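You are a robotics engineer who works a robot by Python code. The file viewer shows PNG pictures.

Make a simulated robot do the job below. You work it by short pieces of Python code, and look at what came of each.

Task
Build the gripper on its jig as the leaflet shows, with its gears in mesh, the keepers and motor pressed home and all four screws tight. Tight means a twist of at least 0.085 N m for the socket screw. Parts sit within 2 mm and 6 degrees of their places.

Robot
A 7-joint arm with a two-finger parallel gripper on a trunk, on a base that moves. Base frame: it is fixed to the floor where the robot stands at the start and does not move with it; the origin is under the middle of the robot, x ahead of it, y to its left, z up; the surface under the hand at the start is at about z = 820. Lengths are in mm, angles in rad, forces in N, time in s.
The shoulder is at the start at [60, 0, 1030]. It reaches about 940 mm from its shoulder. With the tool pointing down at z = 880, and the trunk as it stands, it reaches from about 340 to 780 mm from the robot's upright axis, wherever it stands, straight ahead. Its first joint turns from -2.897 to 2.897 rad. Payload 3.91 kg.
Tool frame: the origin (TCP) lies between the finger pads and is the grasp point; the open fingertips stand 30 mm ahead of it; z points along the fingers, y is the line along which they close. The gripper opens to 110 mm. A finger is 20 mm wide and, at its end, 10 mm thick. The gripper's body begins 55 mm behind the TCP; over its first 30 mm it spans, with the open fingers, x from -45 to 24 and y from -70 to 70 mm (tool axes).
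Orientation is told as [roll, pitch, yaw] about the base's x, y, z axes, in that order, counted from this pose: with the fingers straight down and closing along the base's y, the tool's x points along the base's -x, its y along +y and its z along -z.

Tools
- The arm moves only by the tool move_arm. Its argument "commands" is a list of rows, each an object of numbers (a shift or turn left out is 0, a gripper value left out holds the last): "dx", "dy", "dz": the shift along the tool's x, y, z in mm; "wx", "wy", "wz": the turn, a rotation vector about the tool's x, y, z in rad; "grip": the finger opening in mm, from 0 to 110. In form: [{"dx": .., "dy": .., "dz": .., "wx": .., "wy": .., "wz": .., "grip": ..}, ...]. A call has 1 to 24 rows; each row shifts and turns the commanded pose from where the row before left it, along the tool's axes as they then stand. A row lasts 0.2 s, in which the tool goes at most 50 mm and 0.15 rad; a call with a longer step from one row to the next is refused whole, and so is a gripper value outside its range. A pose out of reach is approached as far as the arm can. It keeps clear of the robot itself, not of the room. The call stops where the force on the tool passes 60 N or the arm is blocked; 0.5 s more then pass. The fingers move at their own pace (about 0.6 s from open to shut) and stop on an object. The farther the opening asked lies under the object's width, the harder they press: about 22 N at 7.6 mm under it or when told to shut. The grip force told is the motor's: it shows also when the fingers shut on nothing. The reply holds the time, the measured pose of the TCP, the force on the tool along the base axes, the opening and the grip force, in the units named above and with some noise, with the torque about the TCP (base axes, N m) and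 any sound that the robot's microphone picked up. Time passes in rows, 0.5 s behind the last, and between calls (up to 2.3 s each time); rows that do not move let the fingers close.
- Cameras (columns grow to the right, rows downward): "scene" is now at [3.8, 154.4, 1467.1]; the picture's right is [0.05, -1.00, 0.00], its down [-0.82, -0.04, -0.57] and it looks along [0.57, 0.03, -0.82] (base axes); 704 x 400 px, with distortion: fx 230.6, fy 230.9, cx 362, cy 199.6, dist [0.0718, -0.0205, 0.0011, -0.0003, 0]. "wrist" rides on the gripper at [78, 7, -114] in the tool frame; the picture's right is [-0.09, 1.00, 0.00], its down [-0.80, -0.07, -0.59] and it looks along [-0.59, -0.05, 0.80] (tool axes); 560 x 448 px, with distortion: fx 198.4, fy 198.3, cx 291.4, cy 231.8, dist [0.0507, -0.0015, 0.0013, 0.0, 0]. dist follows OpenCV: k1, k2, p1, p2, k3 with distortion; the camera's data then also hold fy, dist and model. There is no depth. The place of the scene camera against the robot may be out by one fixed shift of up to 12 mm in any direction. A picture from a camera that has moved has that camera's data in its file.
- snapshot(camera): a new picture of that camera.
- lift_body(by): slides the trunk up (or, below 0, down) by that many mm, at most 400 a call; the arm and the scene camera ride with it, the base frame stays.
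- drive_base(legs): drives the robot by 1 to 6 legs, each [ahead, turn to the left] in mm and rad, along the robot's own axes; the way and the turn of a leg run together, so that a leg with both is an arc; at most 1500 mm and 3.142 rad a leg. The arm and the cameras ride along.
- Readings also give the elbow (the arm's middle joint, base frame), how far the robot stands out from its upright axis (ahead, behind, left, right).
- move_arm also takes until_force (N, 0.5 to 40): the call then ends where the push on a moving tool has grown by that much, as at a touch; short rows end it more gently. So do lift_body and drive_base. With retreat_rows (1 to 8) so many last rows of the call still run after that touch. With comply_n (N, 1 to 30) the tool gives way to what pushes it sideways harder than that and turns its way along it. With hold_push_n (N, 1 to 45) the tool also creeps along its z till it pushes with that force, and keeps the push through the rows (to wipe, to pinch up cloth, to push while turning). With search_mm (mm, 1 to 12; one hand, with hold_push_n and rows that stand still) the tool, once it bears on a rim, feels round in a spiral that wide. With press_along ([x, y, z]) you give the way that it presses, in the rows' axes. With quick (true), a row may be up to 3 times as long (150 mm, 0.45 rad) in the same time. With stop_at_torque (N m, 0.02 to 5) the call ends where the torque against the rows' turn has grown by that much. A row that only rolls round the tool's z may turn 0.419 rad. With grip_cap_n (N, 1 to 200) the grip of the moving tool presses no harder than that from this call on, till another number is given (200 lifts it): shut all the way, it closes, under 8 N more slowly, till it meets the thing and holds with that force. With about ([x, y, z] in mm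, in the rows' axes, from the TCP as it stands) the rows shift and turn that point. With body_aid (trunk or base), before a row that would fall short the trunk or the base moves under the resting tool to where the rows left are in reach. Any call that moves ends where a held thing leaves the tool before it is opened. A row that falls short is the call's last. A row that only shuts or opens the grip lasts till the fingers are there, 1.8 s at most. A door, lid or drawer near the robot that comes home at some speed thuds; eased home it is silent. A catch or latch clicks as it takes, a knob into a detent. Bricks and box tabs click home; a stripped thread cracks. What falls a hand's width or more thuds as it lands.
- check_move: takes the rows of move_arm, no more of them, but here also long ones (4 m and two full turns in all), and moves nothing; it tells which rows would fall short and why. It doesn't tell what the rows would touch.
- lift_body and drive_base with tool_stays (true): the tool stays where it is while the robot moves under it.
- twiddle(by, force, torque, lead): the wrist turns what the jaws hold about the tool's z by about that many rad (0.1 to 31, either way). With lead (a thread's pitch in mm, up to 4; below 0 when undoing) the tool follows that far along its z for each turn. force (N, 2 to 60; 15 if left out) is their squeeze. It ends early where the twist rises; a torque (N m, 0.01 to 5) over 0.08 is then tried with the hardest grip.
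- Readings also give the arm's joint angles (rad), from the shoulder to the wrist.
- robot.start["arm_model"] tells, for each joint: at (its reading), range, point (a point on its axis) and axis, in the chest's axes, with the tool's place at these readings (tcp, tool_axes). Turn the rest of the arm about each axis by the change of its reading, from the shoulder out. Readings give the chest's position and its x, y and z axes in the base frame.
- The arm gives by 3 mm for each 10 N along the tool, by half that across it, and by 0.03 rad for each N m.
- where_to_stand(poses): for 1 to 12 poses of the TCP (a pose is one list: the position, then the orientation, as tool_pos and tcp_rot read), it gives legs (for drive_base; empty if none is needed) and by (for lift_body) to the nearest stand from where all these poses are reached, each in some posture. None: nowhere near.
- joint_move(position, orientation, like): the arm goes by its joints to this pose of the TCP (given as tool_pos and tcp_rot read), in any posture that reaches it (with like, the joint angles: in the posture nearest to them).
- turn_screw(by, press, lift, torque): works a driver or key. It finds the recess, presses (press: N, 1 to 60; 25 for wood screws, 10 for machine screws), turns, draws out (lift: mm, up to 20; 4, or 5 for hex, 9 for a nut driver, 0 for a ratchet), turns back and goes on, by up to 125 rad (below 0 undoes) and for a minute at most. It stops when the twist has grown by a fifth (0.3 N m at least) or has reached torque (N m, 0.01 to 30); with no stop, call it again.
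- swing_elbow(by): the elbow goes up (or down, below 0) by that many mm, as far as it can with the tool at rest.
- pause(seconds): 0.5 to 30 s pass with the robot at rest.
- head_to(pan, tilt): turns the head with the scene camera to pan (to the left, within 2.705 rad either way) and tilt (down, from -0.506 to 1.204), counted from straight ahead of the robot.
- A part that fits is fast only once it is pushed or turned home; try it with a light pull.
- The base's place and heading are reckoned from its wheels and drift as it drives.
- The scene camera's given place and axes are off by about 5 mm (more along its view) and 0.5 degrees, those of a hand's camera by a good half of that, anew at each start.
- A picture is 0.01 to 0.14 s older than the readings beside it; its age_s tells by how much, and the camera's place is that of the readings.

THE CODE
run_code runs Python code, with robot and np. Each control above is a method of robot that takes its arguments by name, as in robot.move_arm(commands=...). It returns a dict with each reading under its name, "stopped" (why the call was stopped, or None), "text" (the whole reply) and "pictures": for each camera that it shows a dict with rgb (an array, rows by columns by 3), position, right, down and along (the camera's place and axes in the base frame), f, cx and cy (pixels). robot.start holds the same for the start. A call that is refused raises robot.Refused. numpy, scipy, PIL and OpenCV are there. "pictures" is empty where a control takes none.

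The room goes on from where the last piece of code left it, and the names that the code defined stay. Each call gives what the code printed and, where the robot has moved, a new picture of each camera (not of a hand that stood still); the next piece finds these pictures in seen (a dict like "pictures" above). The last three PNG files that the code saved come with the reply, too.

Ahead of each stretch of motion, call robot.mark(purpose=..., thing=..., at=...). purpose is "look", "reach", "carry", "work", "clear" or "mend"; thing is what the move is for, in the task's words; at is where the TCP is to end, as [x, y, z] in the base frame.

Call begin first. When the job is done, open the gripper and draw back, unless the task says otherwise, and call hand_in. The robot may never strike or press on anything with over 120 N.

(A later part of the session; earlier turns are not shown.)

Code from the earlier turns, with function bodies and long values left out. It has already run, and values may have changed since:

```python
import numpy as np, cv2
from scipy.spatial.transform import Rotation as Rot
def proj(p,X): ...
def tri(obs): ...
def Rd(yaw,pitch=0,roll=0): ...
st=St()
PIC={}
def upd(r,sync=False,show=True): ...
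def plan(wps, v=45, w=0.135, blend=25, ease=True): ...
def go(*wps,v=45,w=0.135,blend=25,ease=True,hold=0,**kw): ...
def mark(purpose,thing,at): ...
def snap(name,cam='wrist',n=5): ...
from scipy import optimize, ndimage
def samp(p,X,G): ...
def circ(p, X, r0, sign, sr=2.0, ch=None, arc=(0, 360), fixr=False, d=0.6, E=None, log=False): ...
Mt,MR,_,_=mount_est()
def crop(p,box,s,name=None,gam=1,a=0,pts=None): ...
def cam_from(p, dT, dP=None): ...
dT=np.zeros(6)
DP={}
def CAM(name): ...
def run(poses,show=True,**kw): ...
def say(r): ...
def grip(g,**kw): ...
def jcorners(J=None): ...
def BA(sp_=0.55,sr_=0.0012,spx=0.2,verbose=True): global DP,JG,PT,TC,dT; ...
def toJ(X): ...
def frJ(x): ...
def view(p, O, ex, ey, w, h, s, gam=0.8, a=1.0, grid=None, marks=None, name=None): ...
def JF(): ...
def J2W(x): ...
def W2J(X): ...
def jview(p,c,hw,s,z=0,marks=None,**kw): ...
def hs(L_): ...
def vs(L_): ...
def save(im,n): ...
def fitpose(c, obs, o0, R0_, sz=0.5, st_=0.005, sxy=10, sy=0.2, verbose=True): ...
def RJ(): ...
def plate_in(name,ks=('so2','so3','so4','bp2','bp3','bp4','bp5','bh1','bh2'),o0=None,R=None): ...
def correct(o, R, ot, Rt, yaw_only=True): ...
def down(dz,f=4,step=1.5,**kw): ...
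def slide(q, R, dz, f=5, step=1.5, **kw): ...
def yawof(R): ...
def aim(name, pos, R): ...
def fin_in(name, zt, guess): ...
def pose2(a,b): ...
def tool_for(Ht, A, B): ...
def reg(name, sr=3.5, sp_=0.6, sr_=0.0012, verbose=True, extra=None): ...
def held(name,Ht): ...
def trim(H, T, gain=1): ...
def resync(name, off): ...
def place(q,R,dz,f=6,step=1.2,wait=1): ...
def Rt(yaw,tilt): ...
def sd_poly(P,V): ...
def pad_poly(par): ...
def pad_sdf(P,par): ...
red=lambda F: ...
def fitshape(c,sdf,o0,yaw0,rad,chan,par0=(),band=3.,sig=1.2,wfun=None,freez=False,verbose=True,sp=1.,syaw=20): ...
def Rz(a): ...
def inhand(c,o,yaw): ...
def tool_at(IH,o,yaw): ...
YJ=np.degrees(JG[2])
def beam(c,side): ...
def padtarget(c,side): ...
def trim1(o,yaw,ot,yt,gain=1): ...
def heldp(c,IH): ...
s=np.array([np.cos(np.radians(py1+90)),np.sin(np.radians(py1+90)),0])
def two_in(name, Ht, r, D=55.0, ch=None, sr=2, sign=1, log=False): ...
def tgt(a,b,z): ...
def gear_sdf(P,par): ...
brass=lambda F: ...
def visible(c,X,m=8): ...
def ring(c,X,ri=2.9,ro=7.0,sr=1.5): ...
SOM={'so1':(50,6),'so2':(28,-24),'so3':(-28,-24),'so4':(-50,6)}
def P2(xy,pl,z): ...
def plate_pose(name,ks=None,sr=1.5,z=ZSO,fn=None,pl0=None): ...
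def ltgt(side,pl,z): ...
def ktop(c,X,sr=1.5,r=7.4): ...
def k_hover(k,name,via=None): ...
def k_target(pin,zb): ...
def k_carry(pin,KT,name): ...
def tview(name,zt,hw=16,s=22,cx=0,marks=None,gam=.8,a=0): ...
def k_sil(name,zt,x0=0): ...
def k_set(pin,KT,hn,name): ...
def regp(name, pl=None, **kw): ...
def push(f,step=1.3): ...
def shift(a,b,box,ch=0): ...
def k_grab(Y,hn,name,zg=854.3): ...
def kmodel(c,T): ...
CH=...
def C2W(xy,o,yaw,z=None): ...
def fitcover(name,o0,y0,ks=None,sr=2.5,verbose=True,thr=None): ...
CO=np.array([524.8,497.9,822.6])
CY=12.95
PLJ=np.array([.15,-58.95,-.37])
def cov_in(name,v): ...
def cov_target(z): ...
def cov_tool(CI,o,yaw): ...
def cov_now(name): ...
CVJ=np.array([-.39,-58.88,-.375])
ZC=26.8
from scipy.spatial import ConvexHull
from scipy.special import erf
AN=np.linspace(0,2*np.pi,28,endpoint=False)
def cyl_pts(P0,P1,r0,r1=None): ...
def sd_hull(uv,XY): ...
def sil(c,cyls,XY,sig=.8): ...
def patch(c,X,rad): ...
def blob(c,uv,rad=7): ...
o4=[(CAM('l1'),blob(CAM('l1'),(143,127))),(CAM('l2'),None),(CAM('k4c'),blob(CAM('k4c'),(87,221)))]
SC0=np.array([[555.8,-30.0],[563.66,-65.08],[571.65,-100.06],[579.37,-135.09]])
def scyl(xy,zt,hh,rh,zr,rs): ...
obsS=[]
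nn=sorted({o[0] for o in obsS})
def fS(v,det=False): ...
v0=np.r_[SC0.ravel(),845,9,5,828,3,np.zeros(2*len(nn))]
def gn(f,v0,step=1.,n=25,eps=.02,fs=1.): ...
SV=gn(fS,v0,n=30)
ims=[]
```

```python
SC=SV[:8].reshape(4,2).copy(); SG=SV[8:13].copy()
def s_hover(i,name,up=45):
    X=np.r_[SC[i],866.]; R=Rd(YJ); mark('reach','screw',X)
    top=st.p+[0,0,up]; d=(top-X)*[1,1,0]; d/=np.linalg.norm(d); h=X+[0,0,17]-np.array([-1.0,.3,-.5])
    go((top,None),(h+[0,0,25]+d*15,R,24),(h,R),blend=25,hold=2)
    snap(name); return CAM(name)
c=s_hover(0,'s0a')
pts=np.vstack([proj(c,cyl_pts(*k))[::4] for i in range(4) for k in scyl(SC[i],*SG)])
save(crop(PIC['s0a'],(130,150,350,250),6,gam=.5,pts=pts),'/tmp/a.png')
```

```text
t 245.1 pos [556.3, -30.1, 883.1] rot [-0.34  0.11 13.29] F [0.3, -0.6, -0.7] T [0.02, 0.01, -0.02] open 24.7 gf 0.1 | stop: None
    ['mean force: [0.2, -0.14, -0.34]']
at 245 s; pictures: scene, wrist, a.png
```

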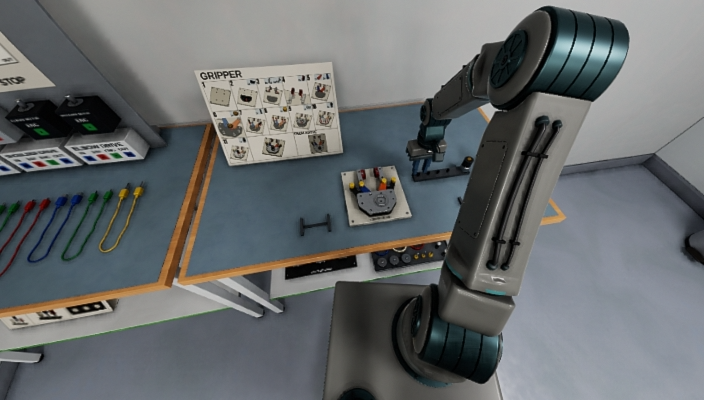

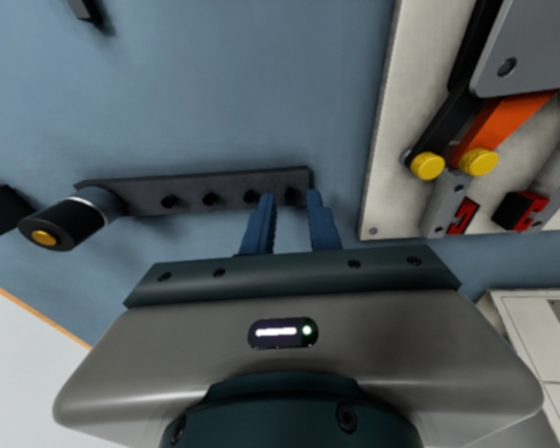

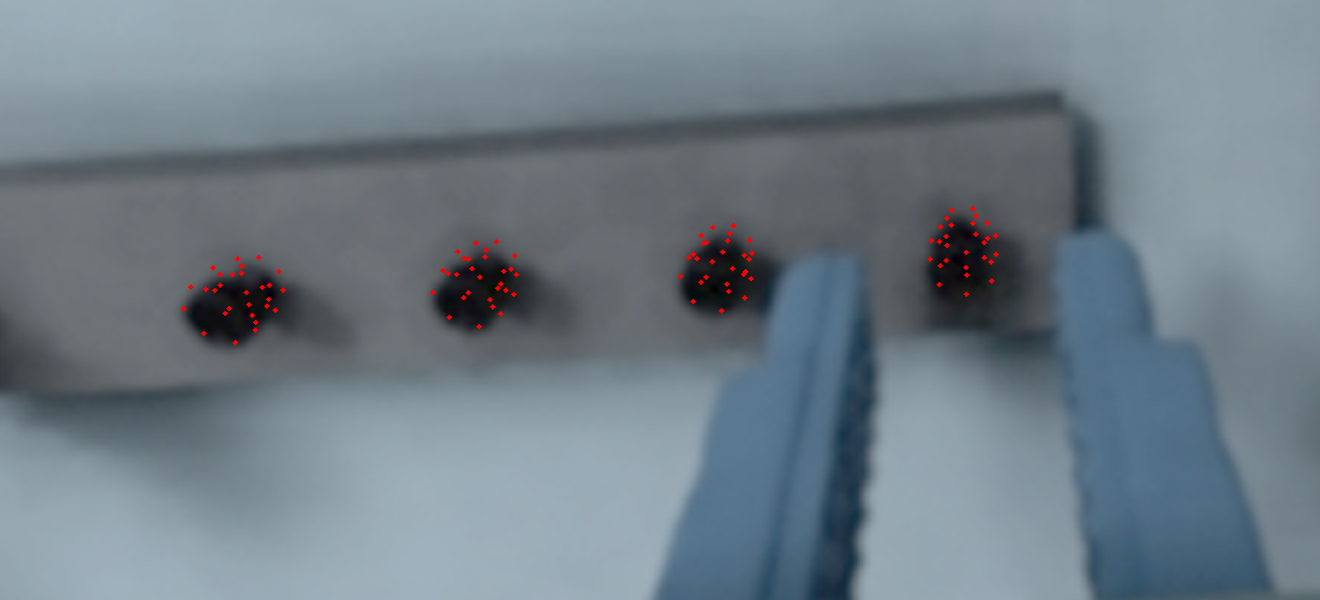

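```python
c=reg('s0a')
def fit_screws(name,ii,P0=None,G=None,freez=True,rad=9.5,show=True):
    c=CAM(name); G=SG if G is None else G; P0=SC[list(ii)] if P0 is None else P0; ob=[]
    for p in P0:
        X=np.r_[p,837.5]; r=198*rad/np.linalg.norm(X-c['position'])*(1+.35*np.linalg.norm(proj(c,X)-[291,232])/200); XY,g=patch(c,X,r)
        b=c['f32'][XY[:,1].astype(int),XY[:,0].astype(int)]; ok=ndimage.minimum_filter(((c['f32'][...,2]-c['f32'][...,0])<14).astype(int),3)[XY[:,1].astype(int),XY[:,0].astype(int)]>0
        ob.append((XY[ok],g[ok]))
    def f(v):
        out=[]
        for j,(XY,g) in enumerate(ob):
            m=sil(c,scyl(v[2*j:2*j+2],*G),XY,1.0); d=XY-XY.mean(0); A=np.c_[1-m,(1-m)*d[:,0],(1-m)*d[:,1],m]; k=np.linalg.lstsq(A,g,rcond=None)[0]; out.append((A@k-g)/40*10)
        return np.concatenate(out)
    v=gn(f,np.ravel(P0)).reshape(-1,2)
    if show: print(name,v.round(2).tolist(),'spacing',np.linalg.norm(np.diff(v,axis=0),axis=1).round(2))
    return v
v=fit_screws('s0a',range(4)); print(v-SC)
print(np.linalg.norm(np.diff(SC,axis=0),axis=1))
save(crop(PIC['s0a'],(390,0,560,190),6,gam=.5,a=.6),'/tmp/a.png')
pts=np.vstack([proj(c,cyl_pts(*k))[::4] for i in range(4) for k in scyl(v[i],*SG)])
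save(crop(PIC['s0a'],(150,175,310,220),9,gam=.5,pts=pts),'/tmp/b.png')
```

```text
reg s0a [ 0 16  0  0] med 0.1 dp [-1.18 -0.12 -0.71] [ 0.02  0.02 -0.03] sd [0.92 0.62 1.04] tp-cmd [-0.56  0.89 -0.33]
s0a [[555.82, -30.78], [563.54, -65.54], [571.45, -100.61], [579.46, -135.79]] spacing [35.61 35.95 36.08]
[[ 0.09 -0.33]
 [-0.1  -0.04]
 [-0.09 -0.08]
 [-0.14 -0.09]]
[35.93 35.9  36.08]
at 245 s; pictures: a.png, b.png
```

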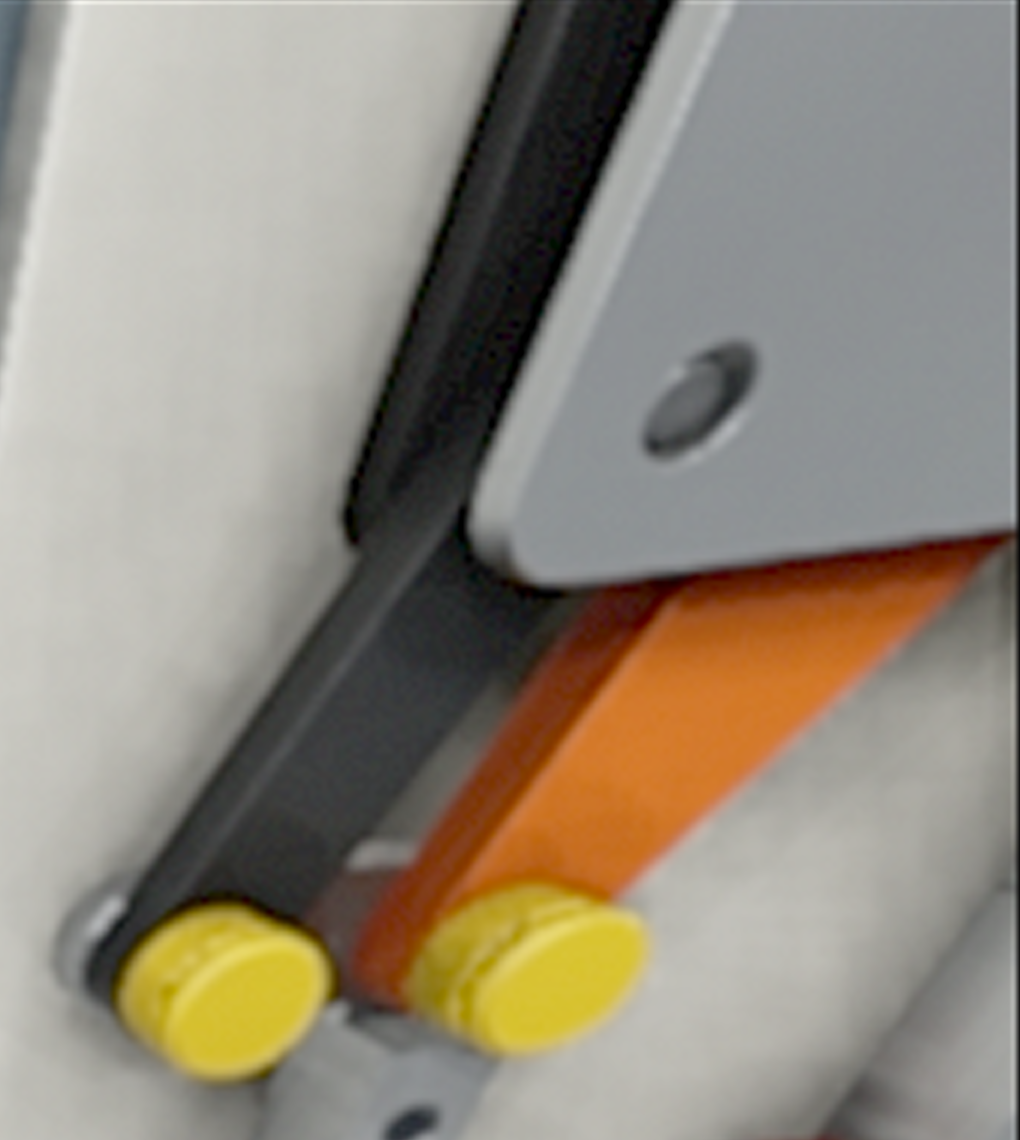

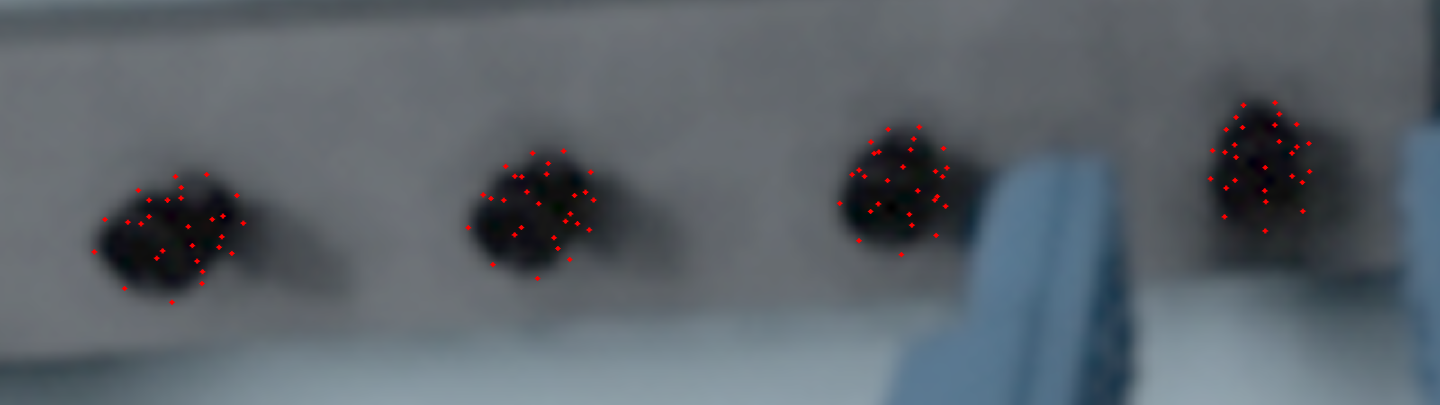

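```python
SC=(SC+v)/2; SC[0]=[555.75,-30.45]
def reg_rack(name,ii,rad=9.5):
    ob=[]; c=CAM(name)
    for i in ii:
        X=np.r_[SC[i],837.5]; r=198*rad/np.linalg.norm(X-c['position'])*(1+.35*np.linalg.norm(proj(c,X)-[291,232])/200); XY,g=patch(c,X,r)
        ok=ndimage.minimum_filter(((c['f32'][...,2]-c['f32'][...,0])<14).astype(int),3)[XY[:,1].astype(int),XY[:,0].astype(int)]>0
        ob.append((i,XY[ok],g[ok]))
    def f(dp):
        q=cam_from(PIC[name],dT,np.r_[dp,0,0,0]); out=[dp/.8]
        for i,XY,g in ob:
            m=sil(q,scyl(SC[i],*SG),XY,1.0); d=XY-XY.mean(0); A=np.c_[1-m,(1-m)*d[:,0],(1-m)*d[:,1],m]; k=np.linalg.lstsq(A,g,rcond=None)[0]; out.append((A@k-g)/40*6)
        return np.concatenate(out)
    dp=gn(f,DP.get(name,np.zeros(6))[:3]); DP[name]=np.r_[dp,0,0,0]; c=CAM(name); print('reg_rack',name,dp.round(2),'tp-cmd',(c['tp']-PIC[name]['cmd'][0]).round(2)); return c
c=reg_rack('s0a',range(4))
q,R=aim('s0a',np.r_[SC[0],866.],Rd(YJ))
run(plan([(q,R,20)],v=12)+[(q,R,None)])
snap('s0b'); c=reg_rack('s0b',(0,2,3)); print('screw in tool',c['tR'].T@(np.r_[SC[0],SG[0]]-c['tp']))
pts=np.vstack([proj(c,cyl_pts(*k))[::4] for i in range(4) for k in scyl(SC[i],*SG)])
save(crop(PIC['s0b'],(140,185,320,235),8,gam=.5,pts=pts),'/tmp/b.png')
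```

```text
reg_rack s0a [-1.34  0.06 -0.42] tp-cmd [-0.73  1.08 -0.03]
t 246.0 pos [556.1, -30.6, 866.0] rot [-0.23  0.17 12.72] F [-0.3, -0.2, 0.3] T [-0.02, -0.03, -0.02] open 20.6 gf 0.0 | stop: None
reg_rack s0b [0.58 0.05 0.51] tp-cmd [-0.22  1.78 -0.08]
screw in tool [ 0.6  -0.41 23.66]
at 246 s; pictures: scene, wrist, b.png
```

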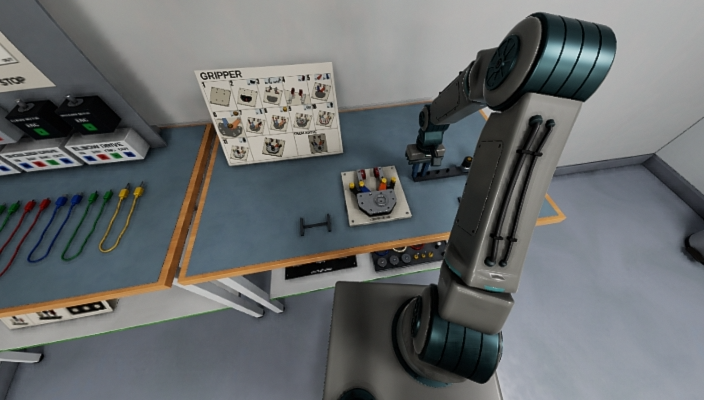

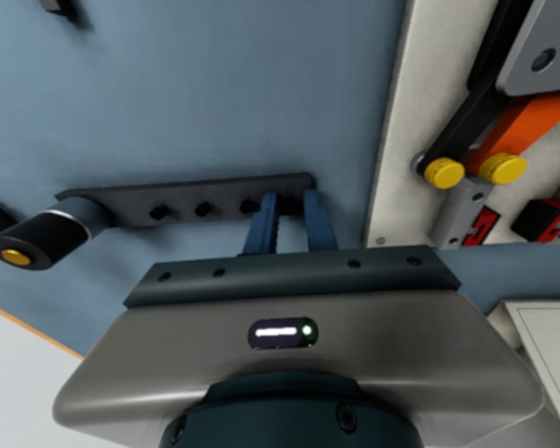

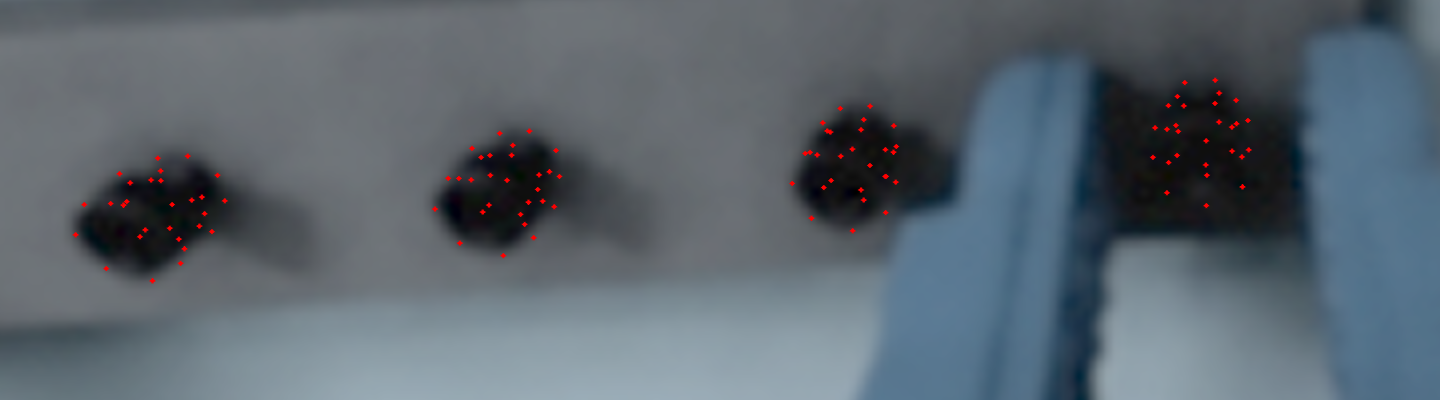

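```python
e=np.r_[SC[0],0]-c['tp']; e[2]=0; q=st.p+e*.8; R=st.R.copy()
r=run([(q,R,None),(q,R,0)])
snap('s0c'); c=reg_rack('s0c',(2,3)); ST=c['tR'].T@(np.r_[SC[0],SG[0]]-c['tp']); print('screw in tool',ST)
def hole(k,z=ZC): return P2(SOM[k],CVJ*.5+PLJ*.5,z)
def s_carry(k,name,zt=909.):
    R=Rd(YJ); q=np.r_[hole(k)[:2],zt]-np.array([-1.2,.6,-.4]); mark('carry','screw',q-[0,0,12])
    d=(st.p-q)*[1,1,0]; d/=np.linalg.norm(d)
    go((st.p+[0,0,72],None),(q+[0,0,20]+d*15,R),(q,R),blend=25,hold=2)
    snap(name,n=8); return reg(name)
c=s_carry('so1','s0d')
save(crop(PIC['s0d'],(265,165,315,225),16,gam=.6,pts=proj(c,c['tp']+np.array([[0,0,z] for z in (23.7,30,35,40,45,47.5)])@c['tR'].T)),'/tmp/b.png')
```

```text
t 246.7 pos [555.6, -30.9, 866.6] rot [-0.23  0.17 12.72] F [0.5, 0.0, 0.0] T [-0.04, -0.01, -0.01] open 8.6 gf 22.2 | stop: None
reg_rack s0c [-0.59  0.11  1.21] tp-cmd [-0.85  1.34  1.22]
screw in tool [-0.6   0.33 24.96]
t 248.8 pos [431.8, 64.2, 908.8] rot [ 0.   -0.17 13.18] F [0.8, 0.2, 0.1] T [0.0, 0.03, 0.01] open 8.6 gf 21.7 | stop: None
    ['mean force: [-0.22, -0.07, -0.26]']
reg s0d [19  0 26  0] med 0.05 dp [-0.08  0.42 -0.14] [ 0.    0.01 -0.  ] sd [0.6  0.2  0.14] tp-cmd [-2.99 -0.08 -0.38]
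at 249 s; pictures: scene, wrist, b.png
```

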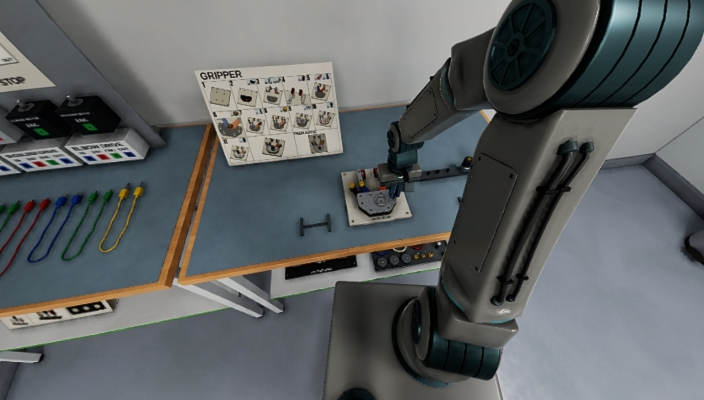

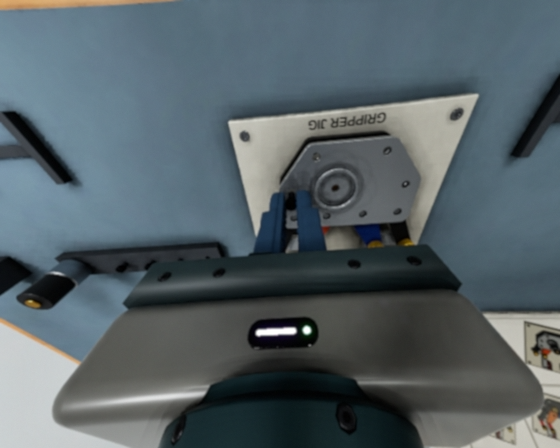

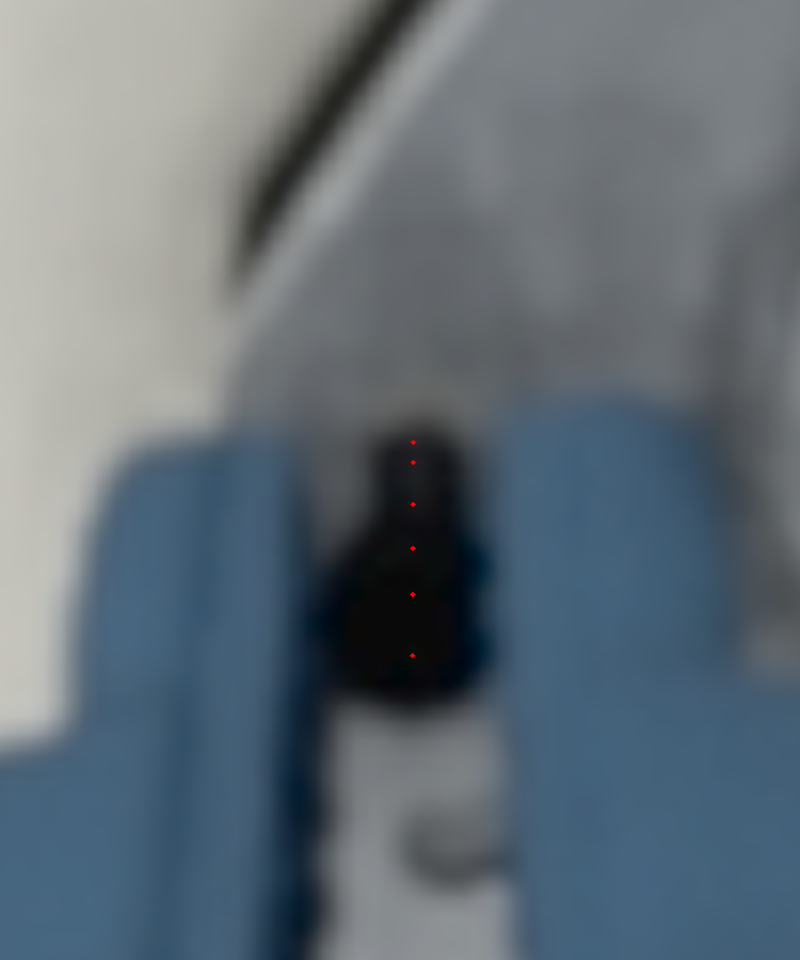

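```python
c=CAM('s0d')
def prof(name,zt,y=0.,xs=np.arange(-14,22,.05)):
    c=CAM(name); G=ndimage.spline_filter((np.maximum(c['f32'].mean(2),0)/100)**2.0)
    return xs,np.mean([samp(c,c['tp']+np.c_[xs,np.full(len(xs),y+d),np.full(len(xs),zt)]@c['tR'].T,G) for d in (-.5,0,.5)],0)
def s_edges(name,zt):
    xs,p=prof(name,zt); g=np.gradient(ndimage.gaussian_filter1d(p,4))
    i=np.where((xs>-9)&(xs<0))[0]; a=xs[i[np.argmin(g[i])]]; i=np.where((xs>8)&(xs<18))[0]; b=xs[i[np.argmax(g[i])]]
    return a,b
a,b=s_edges('s0d',24.3); print(a,b)
cam_t=Mt+dT[:3]; print(cam_t)
for rh in (4.25,4.5):
    x=a+rh
    # near edge of the tip (radius rt) lies on the ray through (b,24.3)
    for rt in (1.9,2.5): print('rh',rh,'x',round(x,2),'rt',rt,'tip z',round(cam_t[2]+(24.3-cam_t[2])*(cam_t[0]-(x+rt))/(cam_t[0]-b),1))
def cover_pose(name,ks=None,sr=2.):
    c=CAM(name); o0=P2((0,0),CVJ,ZC)
    ks=ks or ['so2','so3','so4','m']
    return fitcover(name,o0,YJ+CVJ[2],ks=ks,sr=sr)
v=cover_pose('s0d'); print(W2J(v[:3]),v[3]-YJ)
save(jview(c,(0,-60),(75,55),8,z=ZC,marks=[([*W2J(P2(CH[k],CVJ,ZC))],3.2) for k in CH],gam=.7,a=.6),'/tmp/a.png')
```

```text
-4.7499999999998685 12.200000000000372
[  77.13    7.24 -113.86]
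rh 4.25 x -0.5 rt 1.9 tip z 47.3
rh 4.25 x -0.5 rt 2.5 tip z 46.0
rh 4.5 x -0.25 rt 1.9 tip z 46.7
rh 4.5 x -0.25 rt 2.5 tip z 45.5
s0d [417.34 112.78 855.18  12.17] {'so2': ([-0.03, 0.06], 3.39, 2.6), 'so3': ([-0.02, -0.18], 3.12, 4.3), 'so4': ([-0.03, 0.19], 3.17, 4.4), 'm': ([0.11, -0.06], 3.08, 4.6)}
[ -0.49 -58.23  26.48] -0.5184766545489676
at 249 s; pictures: a.png
```

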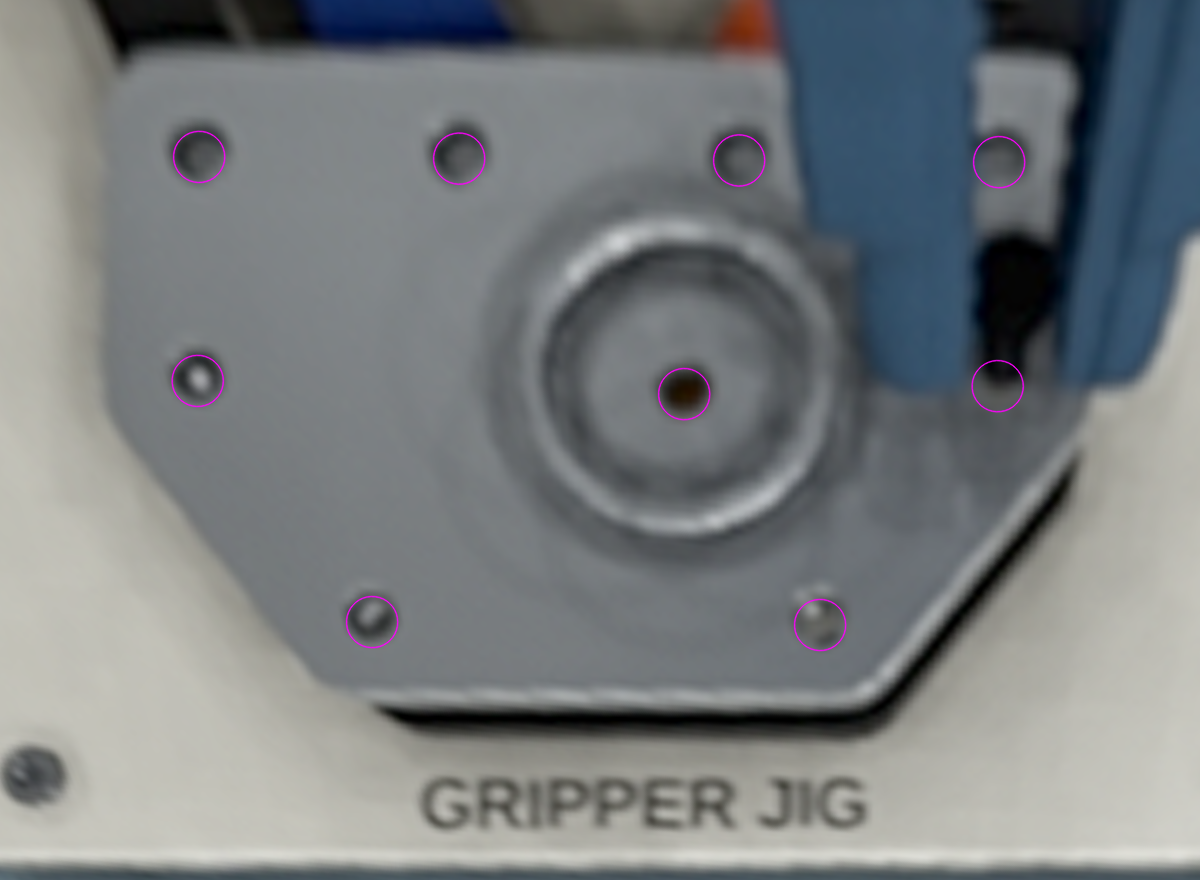

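```python
def cov_fit(name,ks,verbose=True):
    c=CAM(name); o0=P2((0,0),CVJ,ZC); y0=YJ+CVJ[2]; A=[];B=[];K=[]
    for k in ks:
        X=C2W(CH[k],o0,y0)
        if not visible(c,X,6): continue
        Y,r_,s_=circ(c,X,3.6 if k[0]=='p' else 3.15,1,sr=1.5); A.append(X); B.append(Y); K.append((k,(RJ().T@(Y-X))[:2].round(2).tolist(),round(float(s_),1)))
    w=np.array([max(k[2]-1.5,.1)**2 for k in K]); D=np.array(B)-A; m=np.median(D,0); w*=np.linalg.norm(D-m,axis=1)<.6
    d=(D*w[:,None]).sum(0)/w.sum()
    if verbose: print('   cover',K,'->',(RJ().T@d).round(2))
    return d
ALL=['so2','so3','so4','m','pL2','pL1','pR1']
dc=cov_fit('s0d',ALL)
TIP=np.array([-.4,.05,46.3]); c=CAM('s0d')
q,R=trim1(c['tp']+c['tR']@TIP,0,hole('so1',ZC+2.5)+dc,0,gain=.95)
R=Rot.from_rotvec([0,0,0]).as_matrix()@R
run([(q,R,None)]*3)
snap('s0e',n=8); c=reg('s0e'); dc=cov_fit('s0e',ALL); trim1(c['tp']+c['tR']@TIP,0,hole('so1',ZC+2.5)+dc,0); print(s_edges('s0e',24.3),np.degrees(c['tR'][:2,2]))
save(jview(c,(40,-53),(25,20),20,z=ZC,marks=[([*W2J(hole('so1')+dc)],3.0)],gam=.7,a=.6),'/tmp/a.png')
```

```text
cover [('so2', [-0.16, 0.44], 2.6), ('so3', [-0.07, 0.77], 4.3), ('so4', [0.11, 0.45], 4.4), ('m', [0.07, 0.52], 4.6), ('pL2', [0.01, 0.69], 4.2), ('pL1', [0.08, 0.71], 4.2), ('pR1', [0.14, 0.58], 3.4)] -> [0.05 0.61 0.  ]
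   off (jig axes) [ 0.18 -1.99  4.73] yaw 0.00
t 249.4 pos [434.2, 64.3, 904.0] rot [ 0.   -0.17 13.18] F [-0.4, 0.6, -0.6] T [-0.04, 0.0, 0.0] open 8.6 gf 21.8 | stop: None
    ['mean force: [0.29, -0.09, -0.12]']
reg s0e [20  0 25  0] med 0.05 dp [-0.11  0.81  0.56] [0.02 0.01 0.01] sd [0.61 0.21 0.15] tp-cmd [-2.26 -0.07 -1.  ]
   cover [('so2', [0.11, 0.34], 3.1), ('so3', [-0.02, 0.52], 4.6), ('so4', [0.39, 0.56], 4.3), ('m', [0.01, 0.4], 4.7), ('pL2', [0.26, 0.66], 4.2), ('pL1', [0.1, 0.69], 4.2), ('pR1', [0.06, 0.65], 3.6)] -> [0.13 0.55 0.  ]
   off (jig axes) [ 0.05  0.72 -0.62] yaw 0.00
(np.float64(-4.7499999999998685), np.float64(12.300000000000374)) [0.18 0.06]
at 249 s; pictures: scene, wrist, a.png
```

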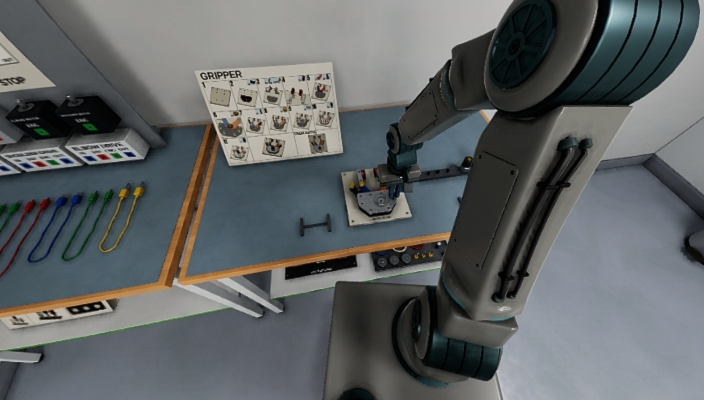

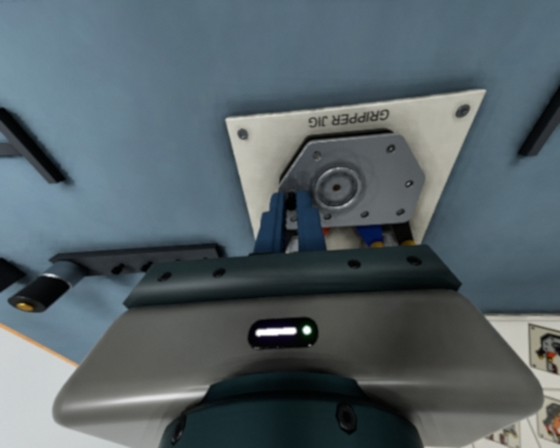

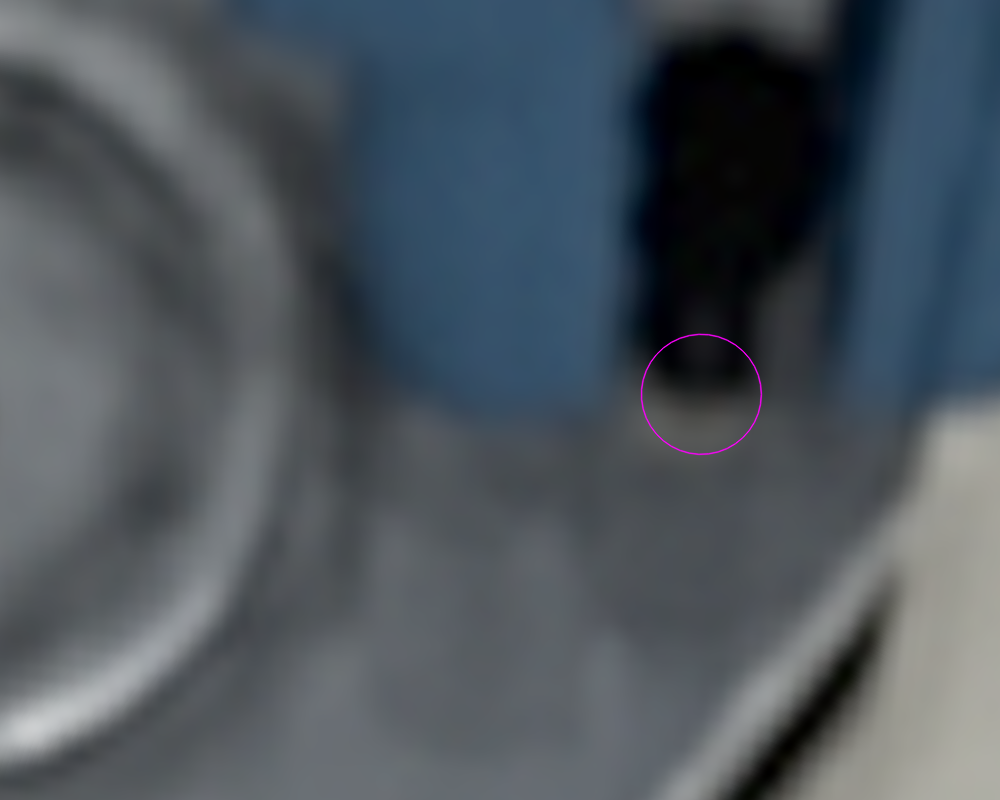

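```python
c=CAM('s0e'); q,R=trim1(c['tp']+c['tR']@TIP,0,hole('so1',ZC+1.9)+dc,0,gain=.8)
r=place(q,R,20,f=4,step=1.2,wait=0)
snap('s0f',n=8); c=reg('s0f'); dc=cov_fit('s0f',ALL); trim1(c['tp']+c['tR']@TIP,0,hole('so1',ZC)+dc,0); print(s_edges('s0f',24.3))
save(jview(c,(40,-53),(25,20),20,z=ZC,marks=[([*W2J(hole('so1')+dc)],3.0)],gam=.7,a=.6),'/tmp/a.png')
```

```text
off (jig axes) [ 0.05  0.72 -0.02] yaw 0.00
t 253.0 pos [433.4, 64.4, 891.2] rot [ 0.   -0.06 13.18] F [-0.5, -0.3, 0.5] T [-0.04, -0.02, 0.02] open 8.5 gf 22.4 | stop: stopped in row 15: the force on the tool changed by as much as was asked; the commanded pose now lies on the row's line, as far along as the tool got
reg s0f [19  0 23  0] med 0.05 dp [-0.03  0.15 -0.25] [ 0.01 -0.03  0.04] sd [0.59 0.19 0.14] tp-cmd [-3.36 -0.41 -0.49]
   cover [('so2', [0.31, -1.18], 2.3), ('so3', [0.37, -0.93], 5.0), ('so4', [0.73, -1.19], 4.4), ('m', [0.31, -1.07], 4.9), ('pL2', [0.44, -1.06], 4.5), ('pL1', [0.44, -1.13], 4.5), ('pR1', [0.39, -1.1], 3.5)] -> [ 0.44 -1.07  0.  ]
   off (jig axes) [ -0.18   0.49 -11.08] yaw 0.00
(np.float64(-7.249999999999904), np.float64(12.80000000000038))
at 253 s; pictures: scene, wrist, a.png
```

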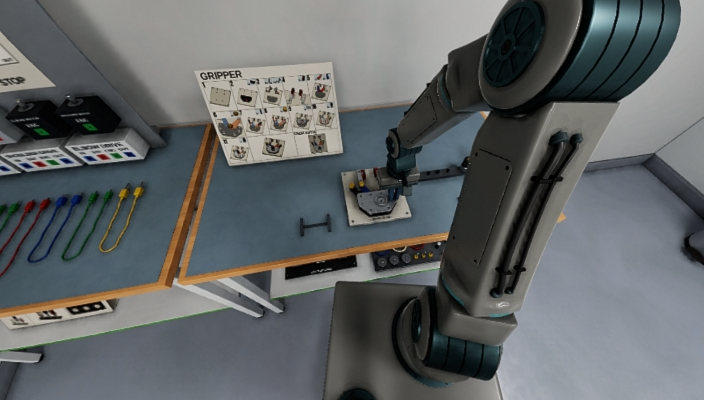

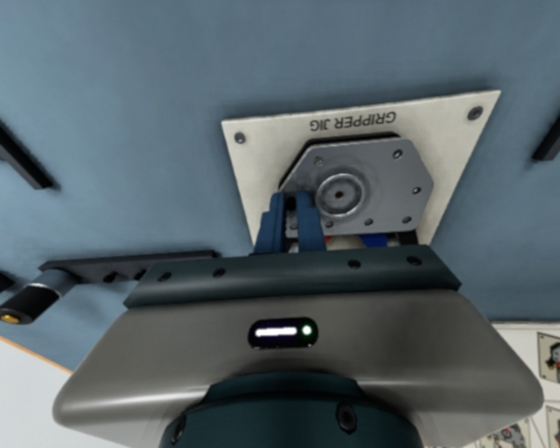

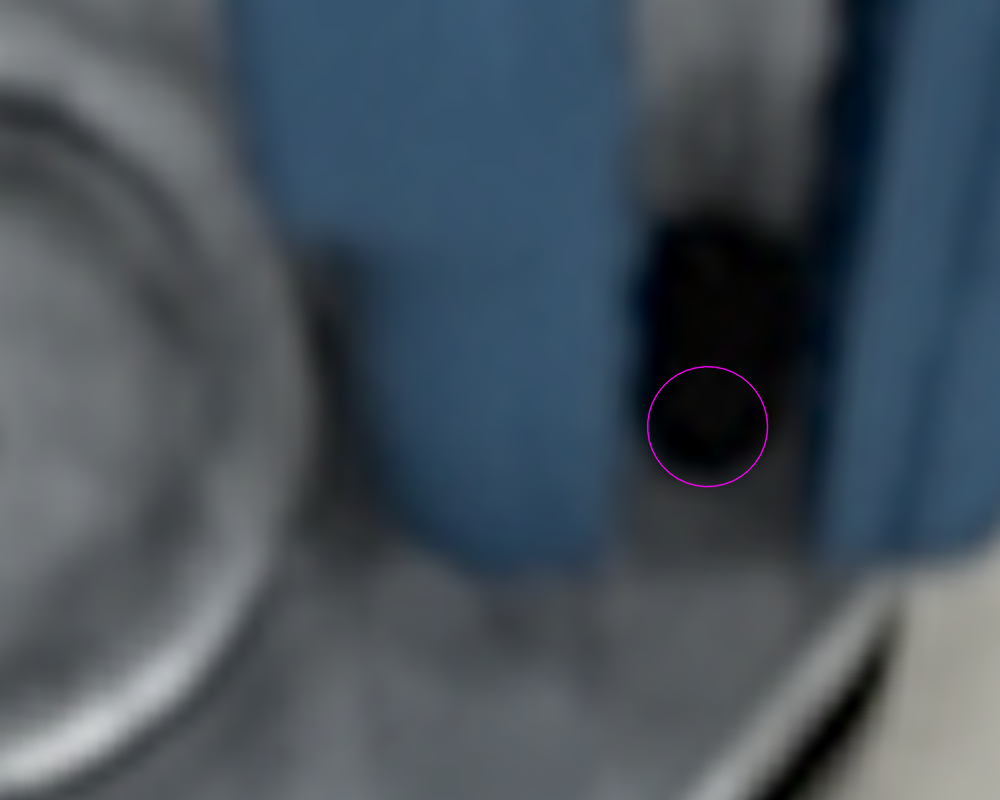

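```python
ims=[]
for n,vv in (('m1',None),('m3',None),('c1',None),('c2',None)):
    c=CAM(n); vv=fitcover(n,CO,CY,sr=3.5,verbose=False); X=C2W(CH['m'],vv[:3],vv[3]); u,v=proj(c,X)
    pts=[]
    for h in (5,):
        for r_ in (16,19): pts.append(proj(c,cyl_pts(X+[0,0,h],X+[0,0,h+.001],r_)[:28]))
    pts.append(proj(c,cyl_pts(X,X+[0,0,.001],19)[:28:2]))
    w=int(np.abs(np.vstack(pts)-[u,v]).max())+6
    ims.append(crop(PIC[n],(int(u)-w,int(v)-w,int(u)+w,int(v)+w),600/(2*w),gam=.9,a=.8,pts=np.vstack(pts))[:599,:599])
save(np.vstack([np.hstack(ims[:2]),np.hstack(ims[2:])]),'/tmp/a.png')
```

```text
at 253 s; pictures: a.png
```

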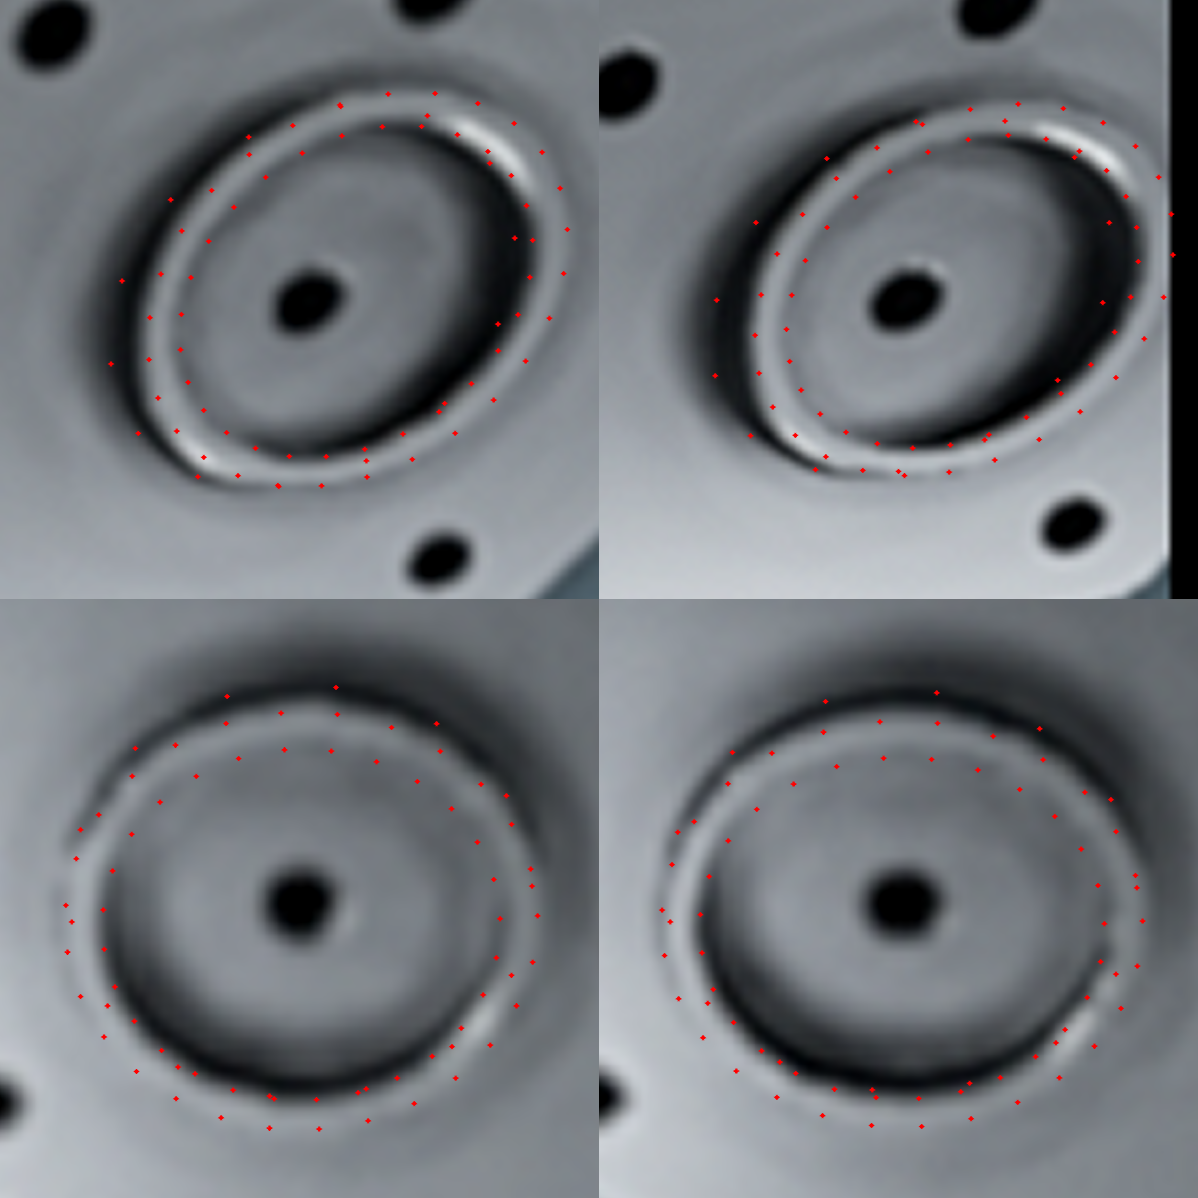

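```python
print([l for l in st.r['text'].split('\n') if 'allow' in l])
mark('work','screw',st.p)
def roll(by,push=3,n=None,**kw):
    n=n or int(np.ceil(abs(by)/.4)); w=np.ones(n+1); w[0]=w[-1]=.5; w*=by/w.sum()
    r=robot.move_arm(commands=[{'wz':float(x)} for x in w],hold_push_n=push,**kw)
    p0=st.p.copy(); R0_=st.R@Rot.from_rotvec([0,0,by]).as_matrix(); upd(r,show=False); say(r)
    if not r['stopped']: st.p=np.r_[p0[:2],st.mp[2]]; st.R=R0_
    return r
r=roll(3.3,push=3,about=[-.3,0,0],stop_at_torque=.12)
snap('s0g',n=8); c=reg('s0g'); print(W2J(c['tp']),W2J(CAM('s0f')['tp']))
```

```text
["joints allow a turn about the tool's z of: [4.189, -4.014]"]
t 255.5 pos [433.3, 64.5, 889.9] rot [   0.11   -0.46 -176.24] F [-6.1, -0.8, 3.1] T [0.01, 0.13, 0.06] open 8.6 gf 21.9 | stop: None
reg s0g [26  0 25 12] med 0.04 dp [0.96 0.14 0.17] [ 0.02 -0.05  0.03] sd [0.21 0.12 0.15] tp-cmd [-1.64  0.45  0.15]
[ 49.75 -52.38  61.35] [ 50.21 -54.25  62.02]
at 255 s; pictures: scene, wrist
```

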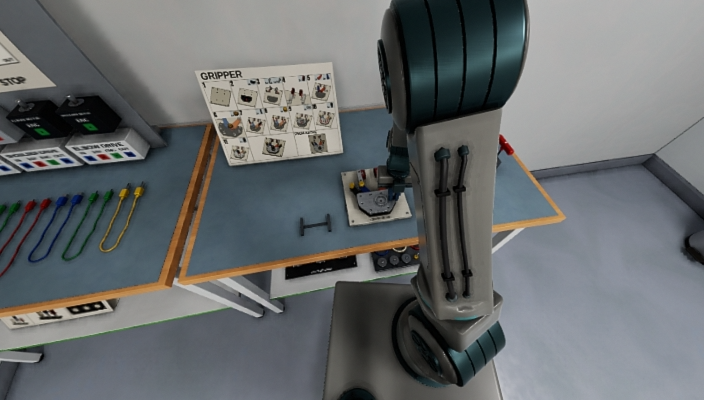

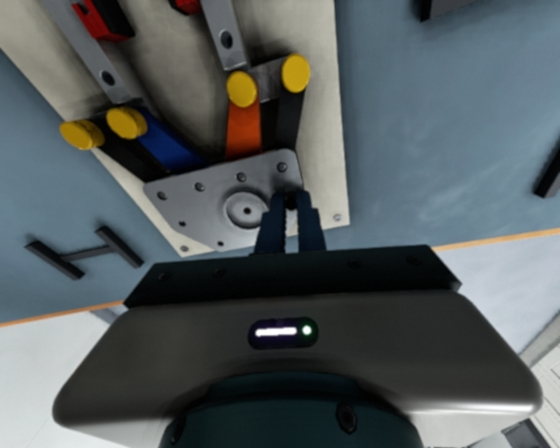

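```python
def s_next(i,name,zg=868.2,sign=1):
    # let go, rise, turn back on the way and stop above screw i
    mark('clear','screw',st.p+[0,0,30]); r=grip(14)
    X=np.r_[SC[i],zg]; R=Rd(YJ); mark('reach','screw',X)
    top=st.p+[0,0,32]; h=X+[0,0,15]-np.array([-.7,1.2,-.2]); d=(top-X)*[1,1,0]; d/=np.linalg.norm(d); e=h+[0,0,28]+d*15
    w=(YJ-yawof(st.R))%360; Rm=Rd(yawof(st.R)+w/2)
    go((top,None),((top+e)/2+[0,0,8],Rm,22),(e,R),(h,R),blend=25,hold=2,w=.145)
    snap(name); return CAM(name)
print(st.p,yawof(st.R),st.r['joint angles'] if 'joint angles' in st.r else list(st.r))
c=s_next(1,'s1a')
c=reg_rack('s1a',(1,2,3))
pts=np.vstack([proj(c,cyl_pts(*k))[::4] for i in range(4) for k in scyl(SC[i],*SG)])
save(crop(PIC['s1a'],(170,175,360,225),8,gam=.5,pts=pts),'/tmp/b.png')
```

```text
[435.72  64.61 889.9 ] -176.38608103967744 [-0.613, 0.4, -0.504, 2.243, 0.349, 0.583, 2.918]
t 256.5 pos [433.4, 64.7, 889.8] rot [   0.11   -0.57 -176.36] F [-0.9, -0.1, -0.3] T [-0.02, -0.02, 0.02] open 13.1 gf 0.0 | stop: None
    ['mean force: [-0.4, -0.81, 0.44]']
t 259.8 pos [500.8, -0.1, 922.2] rot [  0.     0.   -71.85] F [1.2, 0.3, 0.3] T [0.0, 0.03, 0.03] open 21.5 gf 0.1 | stop: None
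t 262.6 pos [564.3, -65.9, 883.2] rot [-0.11  0.29 12.89] F [0.1, 0.1, -0.3] T [0.0, 0.0, 0.01] open 21.5 gf 0.0 | stop: None
    ['mean force: [-0.07, 0.11, -0.08]']
reg_rack s1a [1.31 0.61 0.02] tp-cmd [-0.38  0.58 -0.2 ]
at 263 s; pictures: scene, wrist, b.png
```

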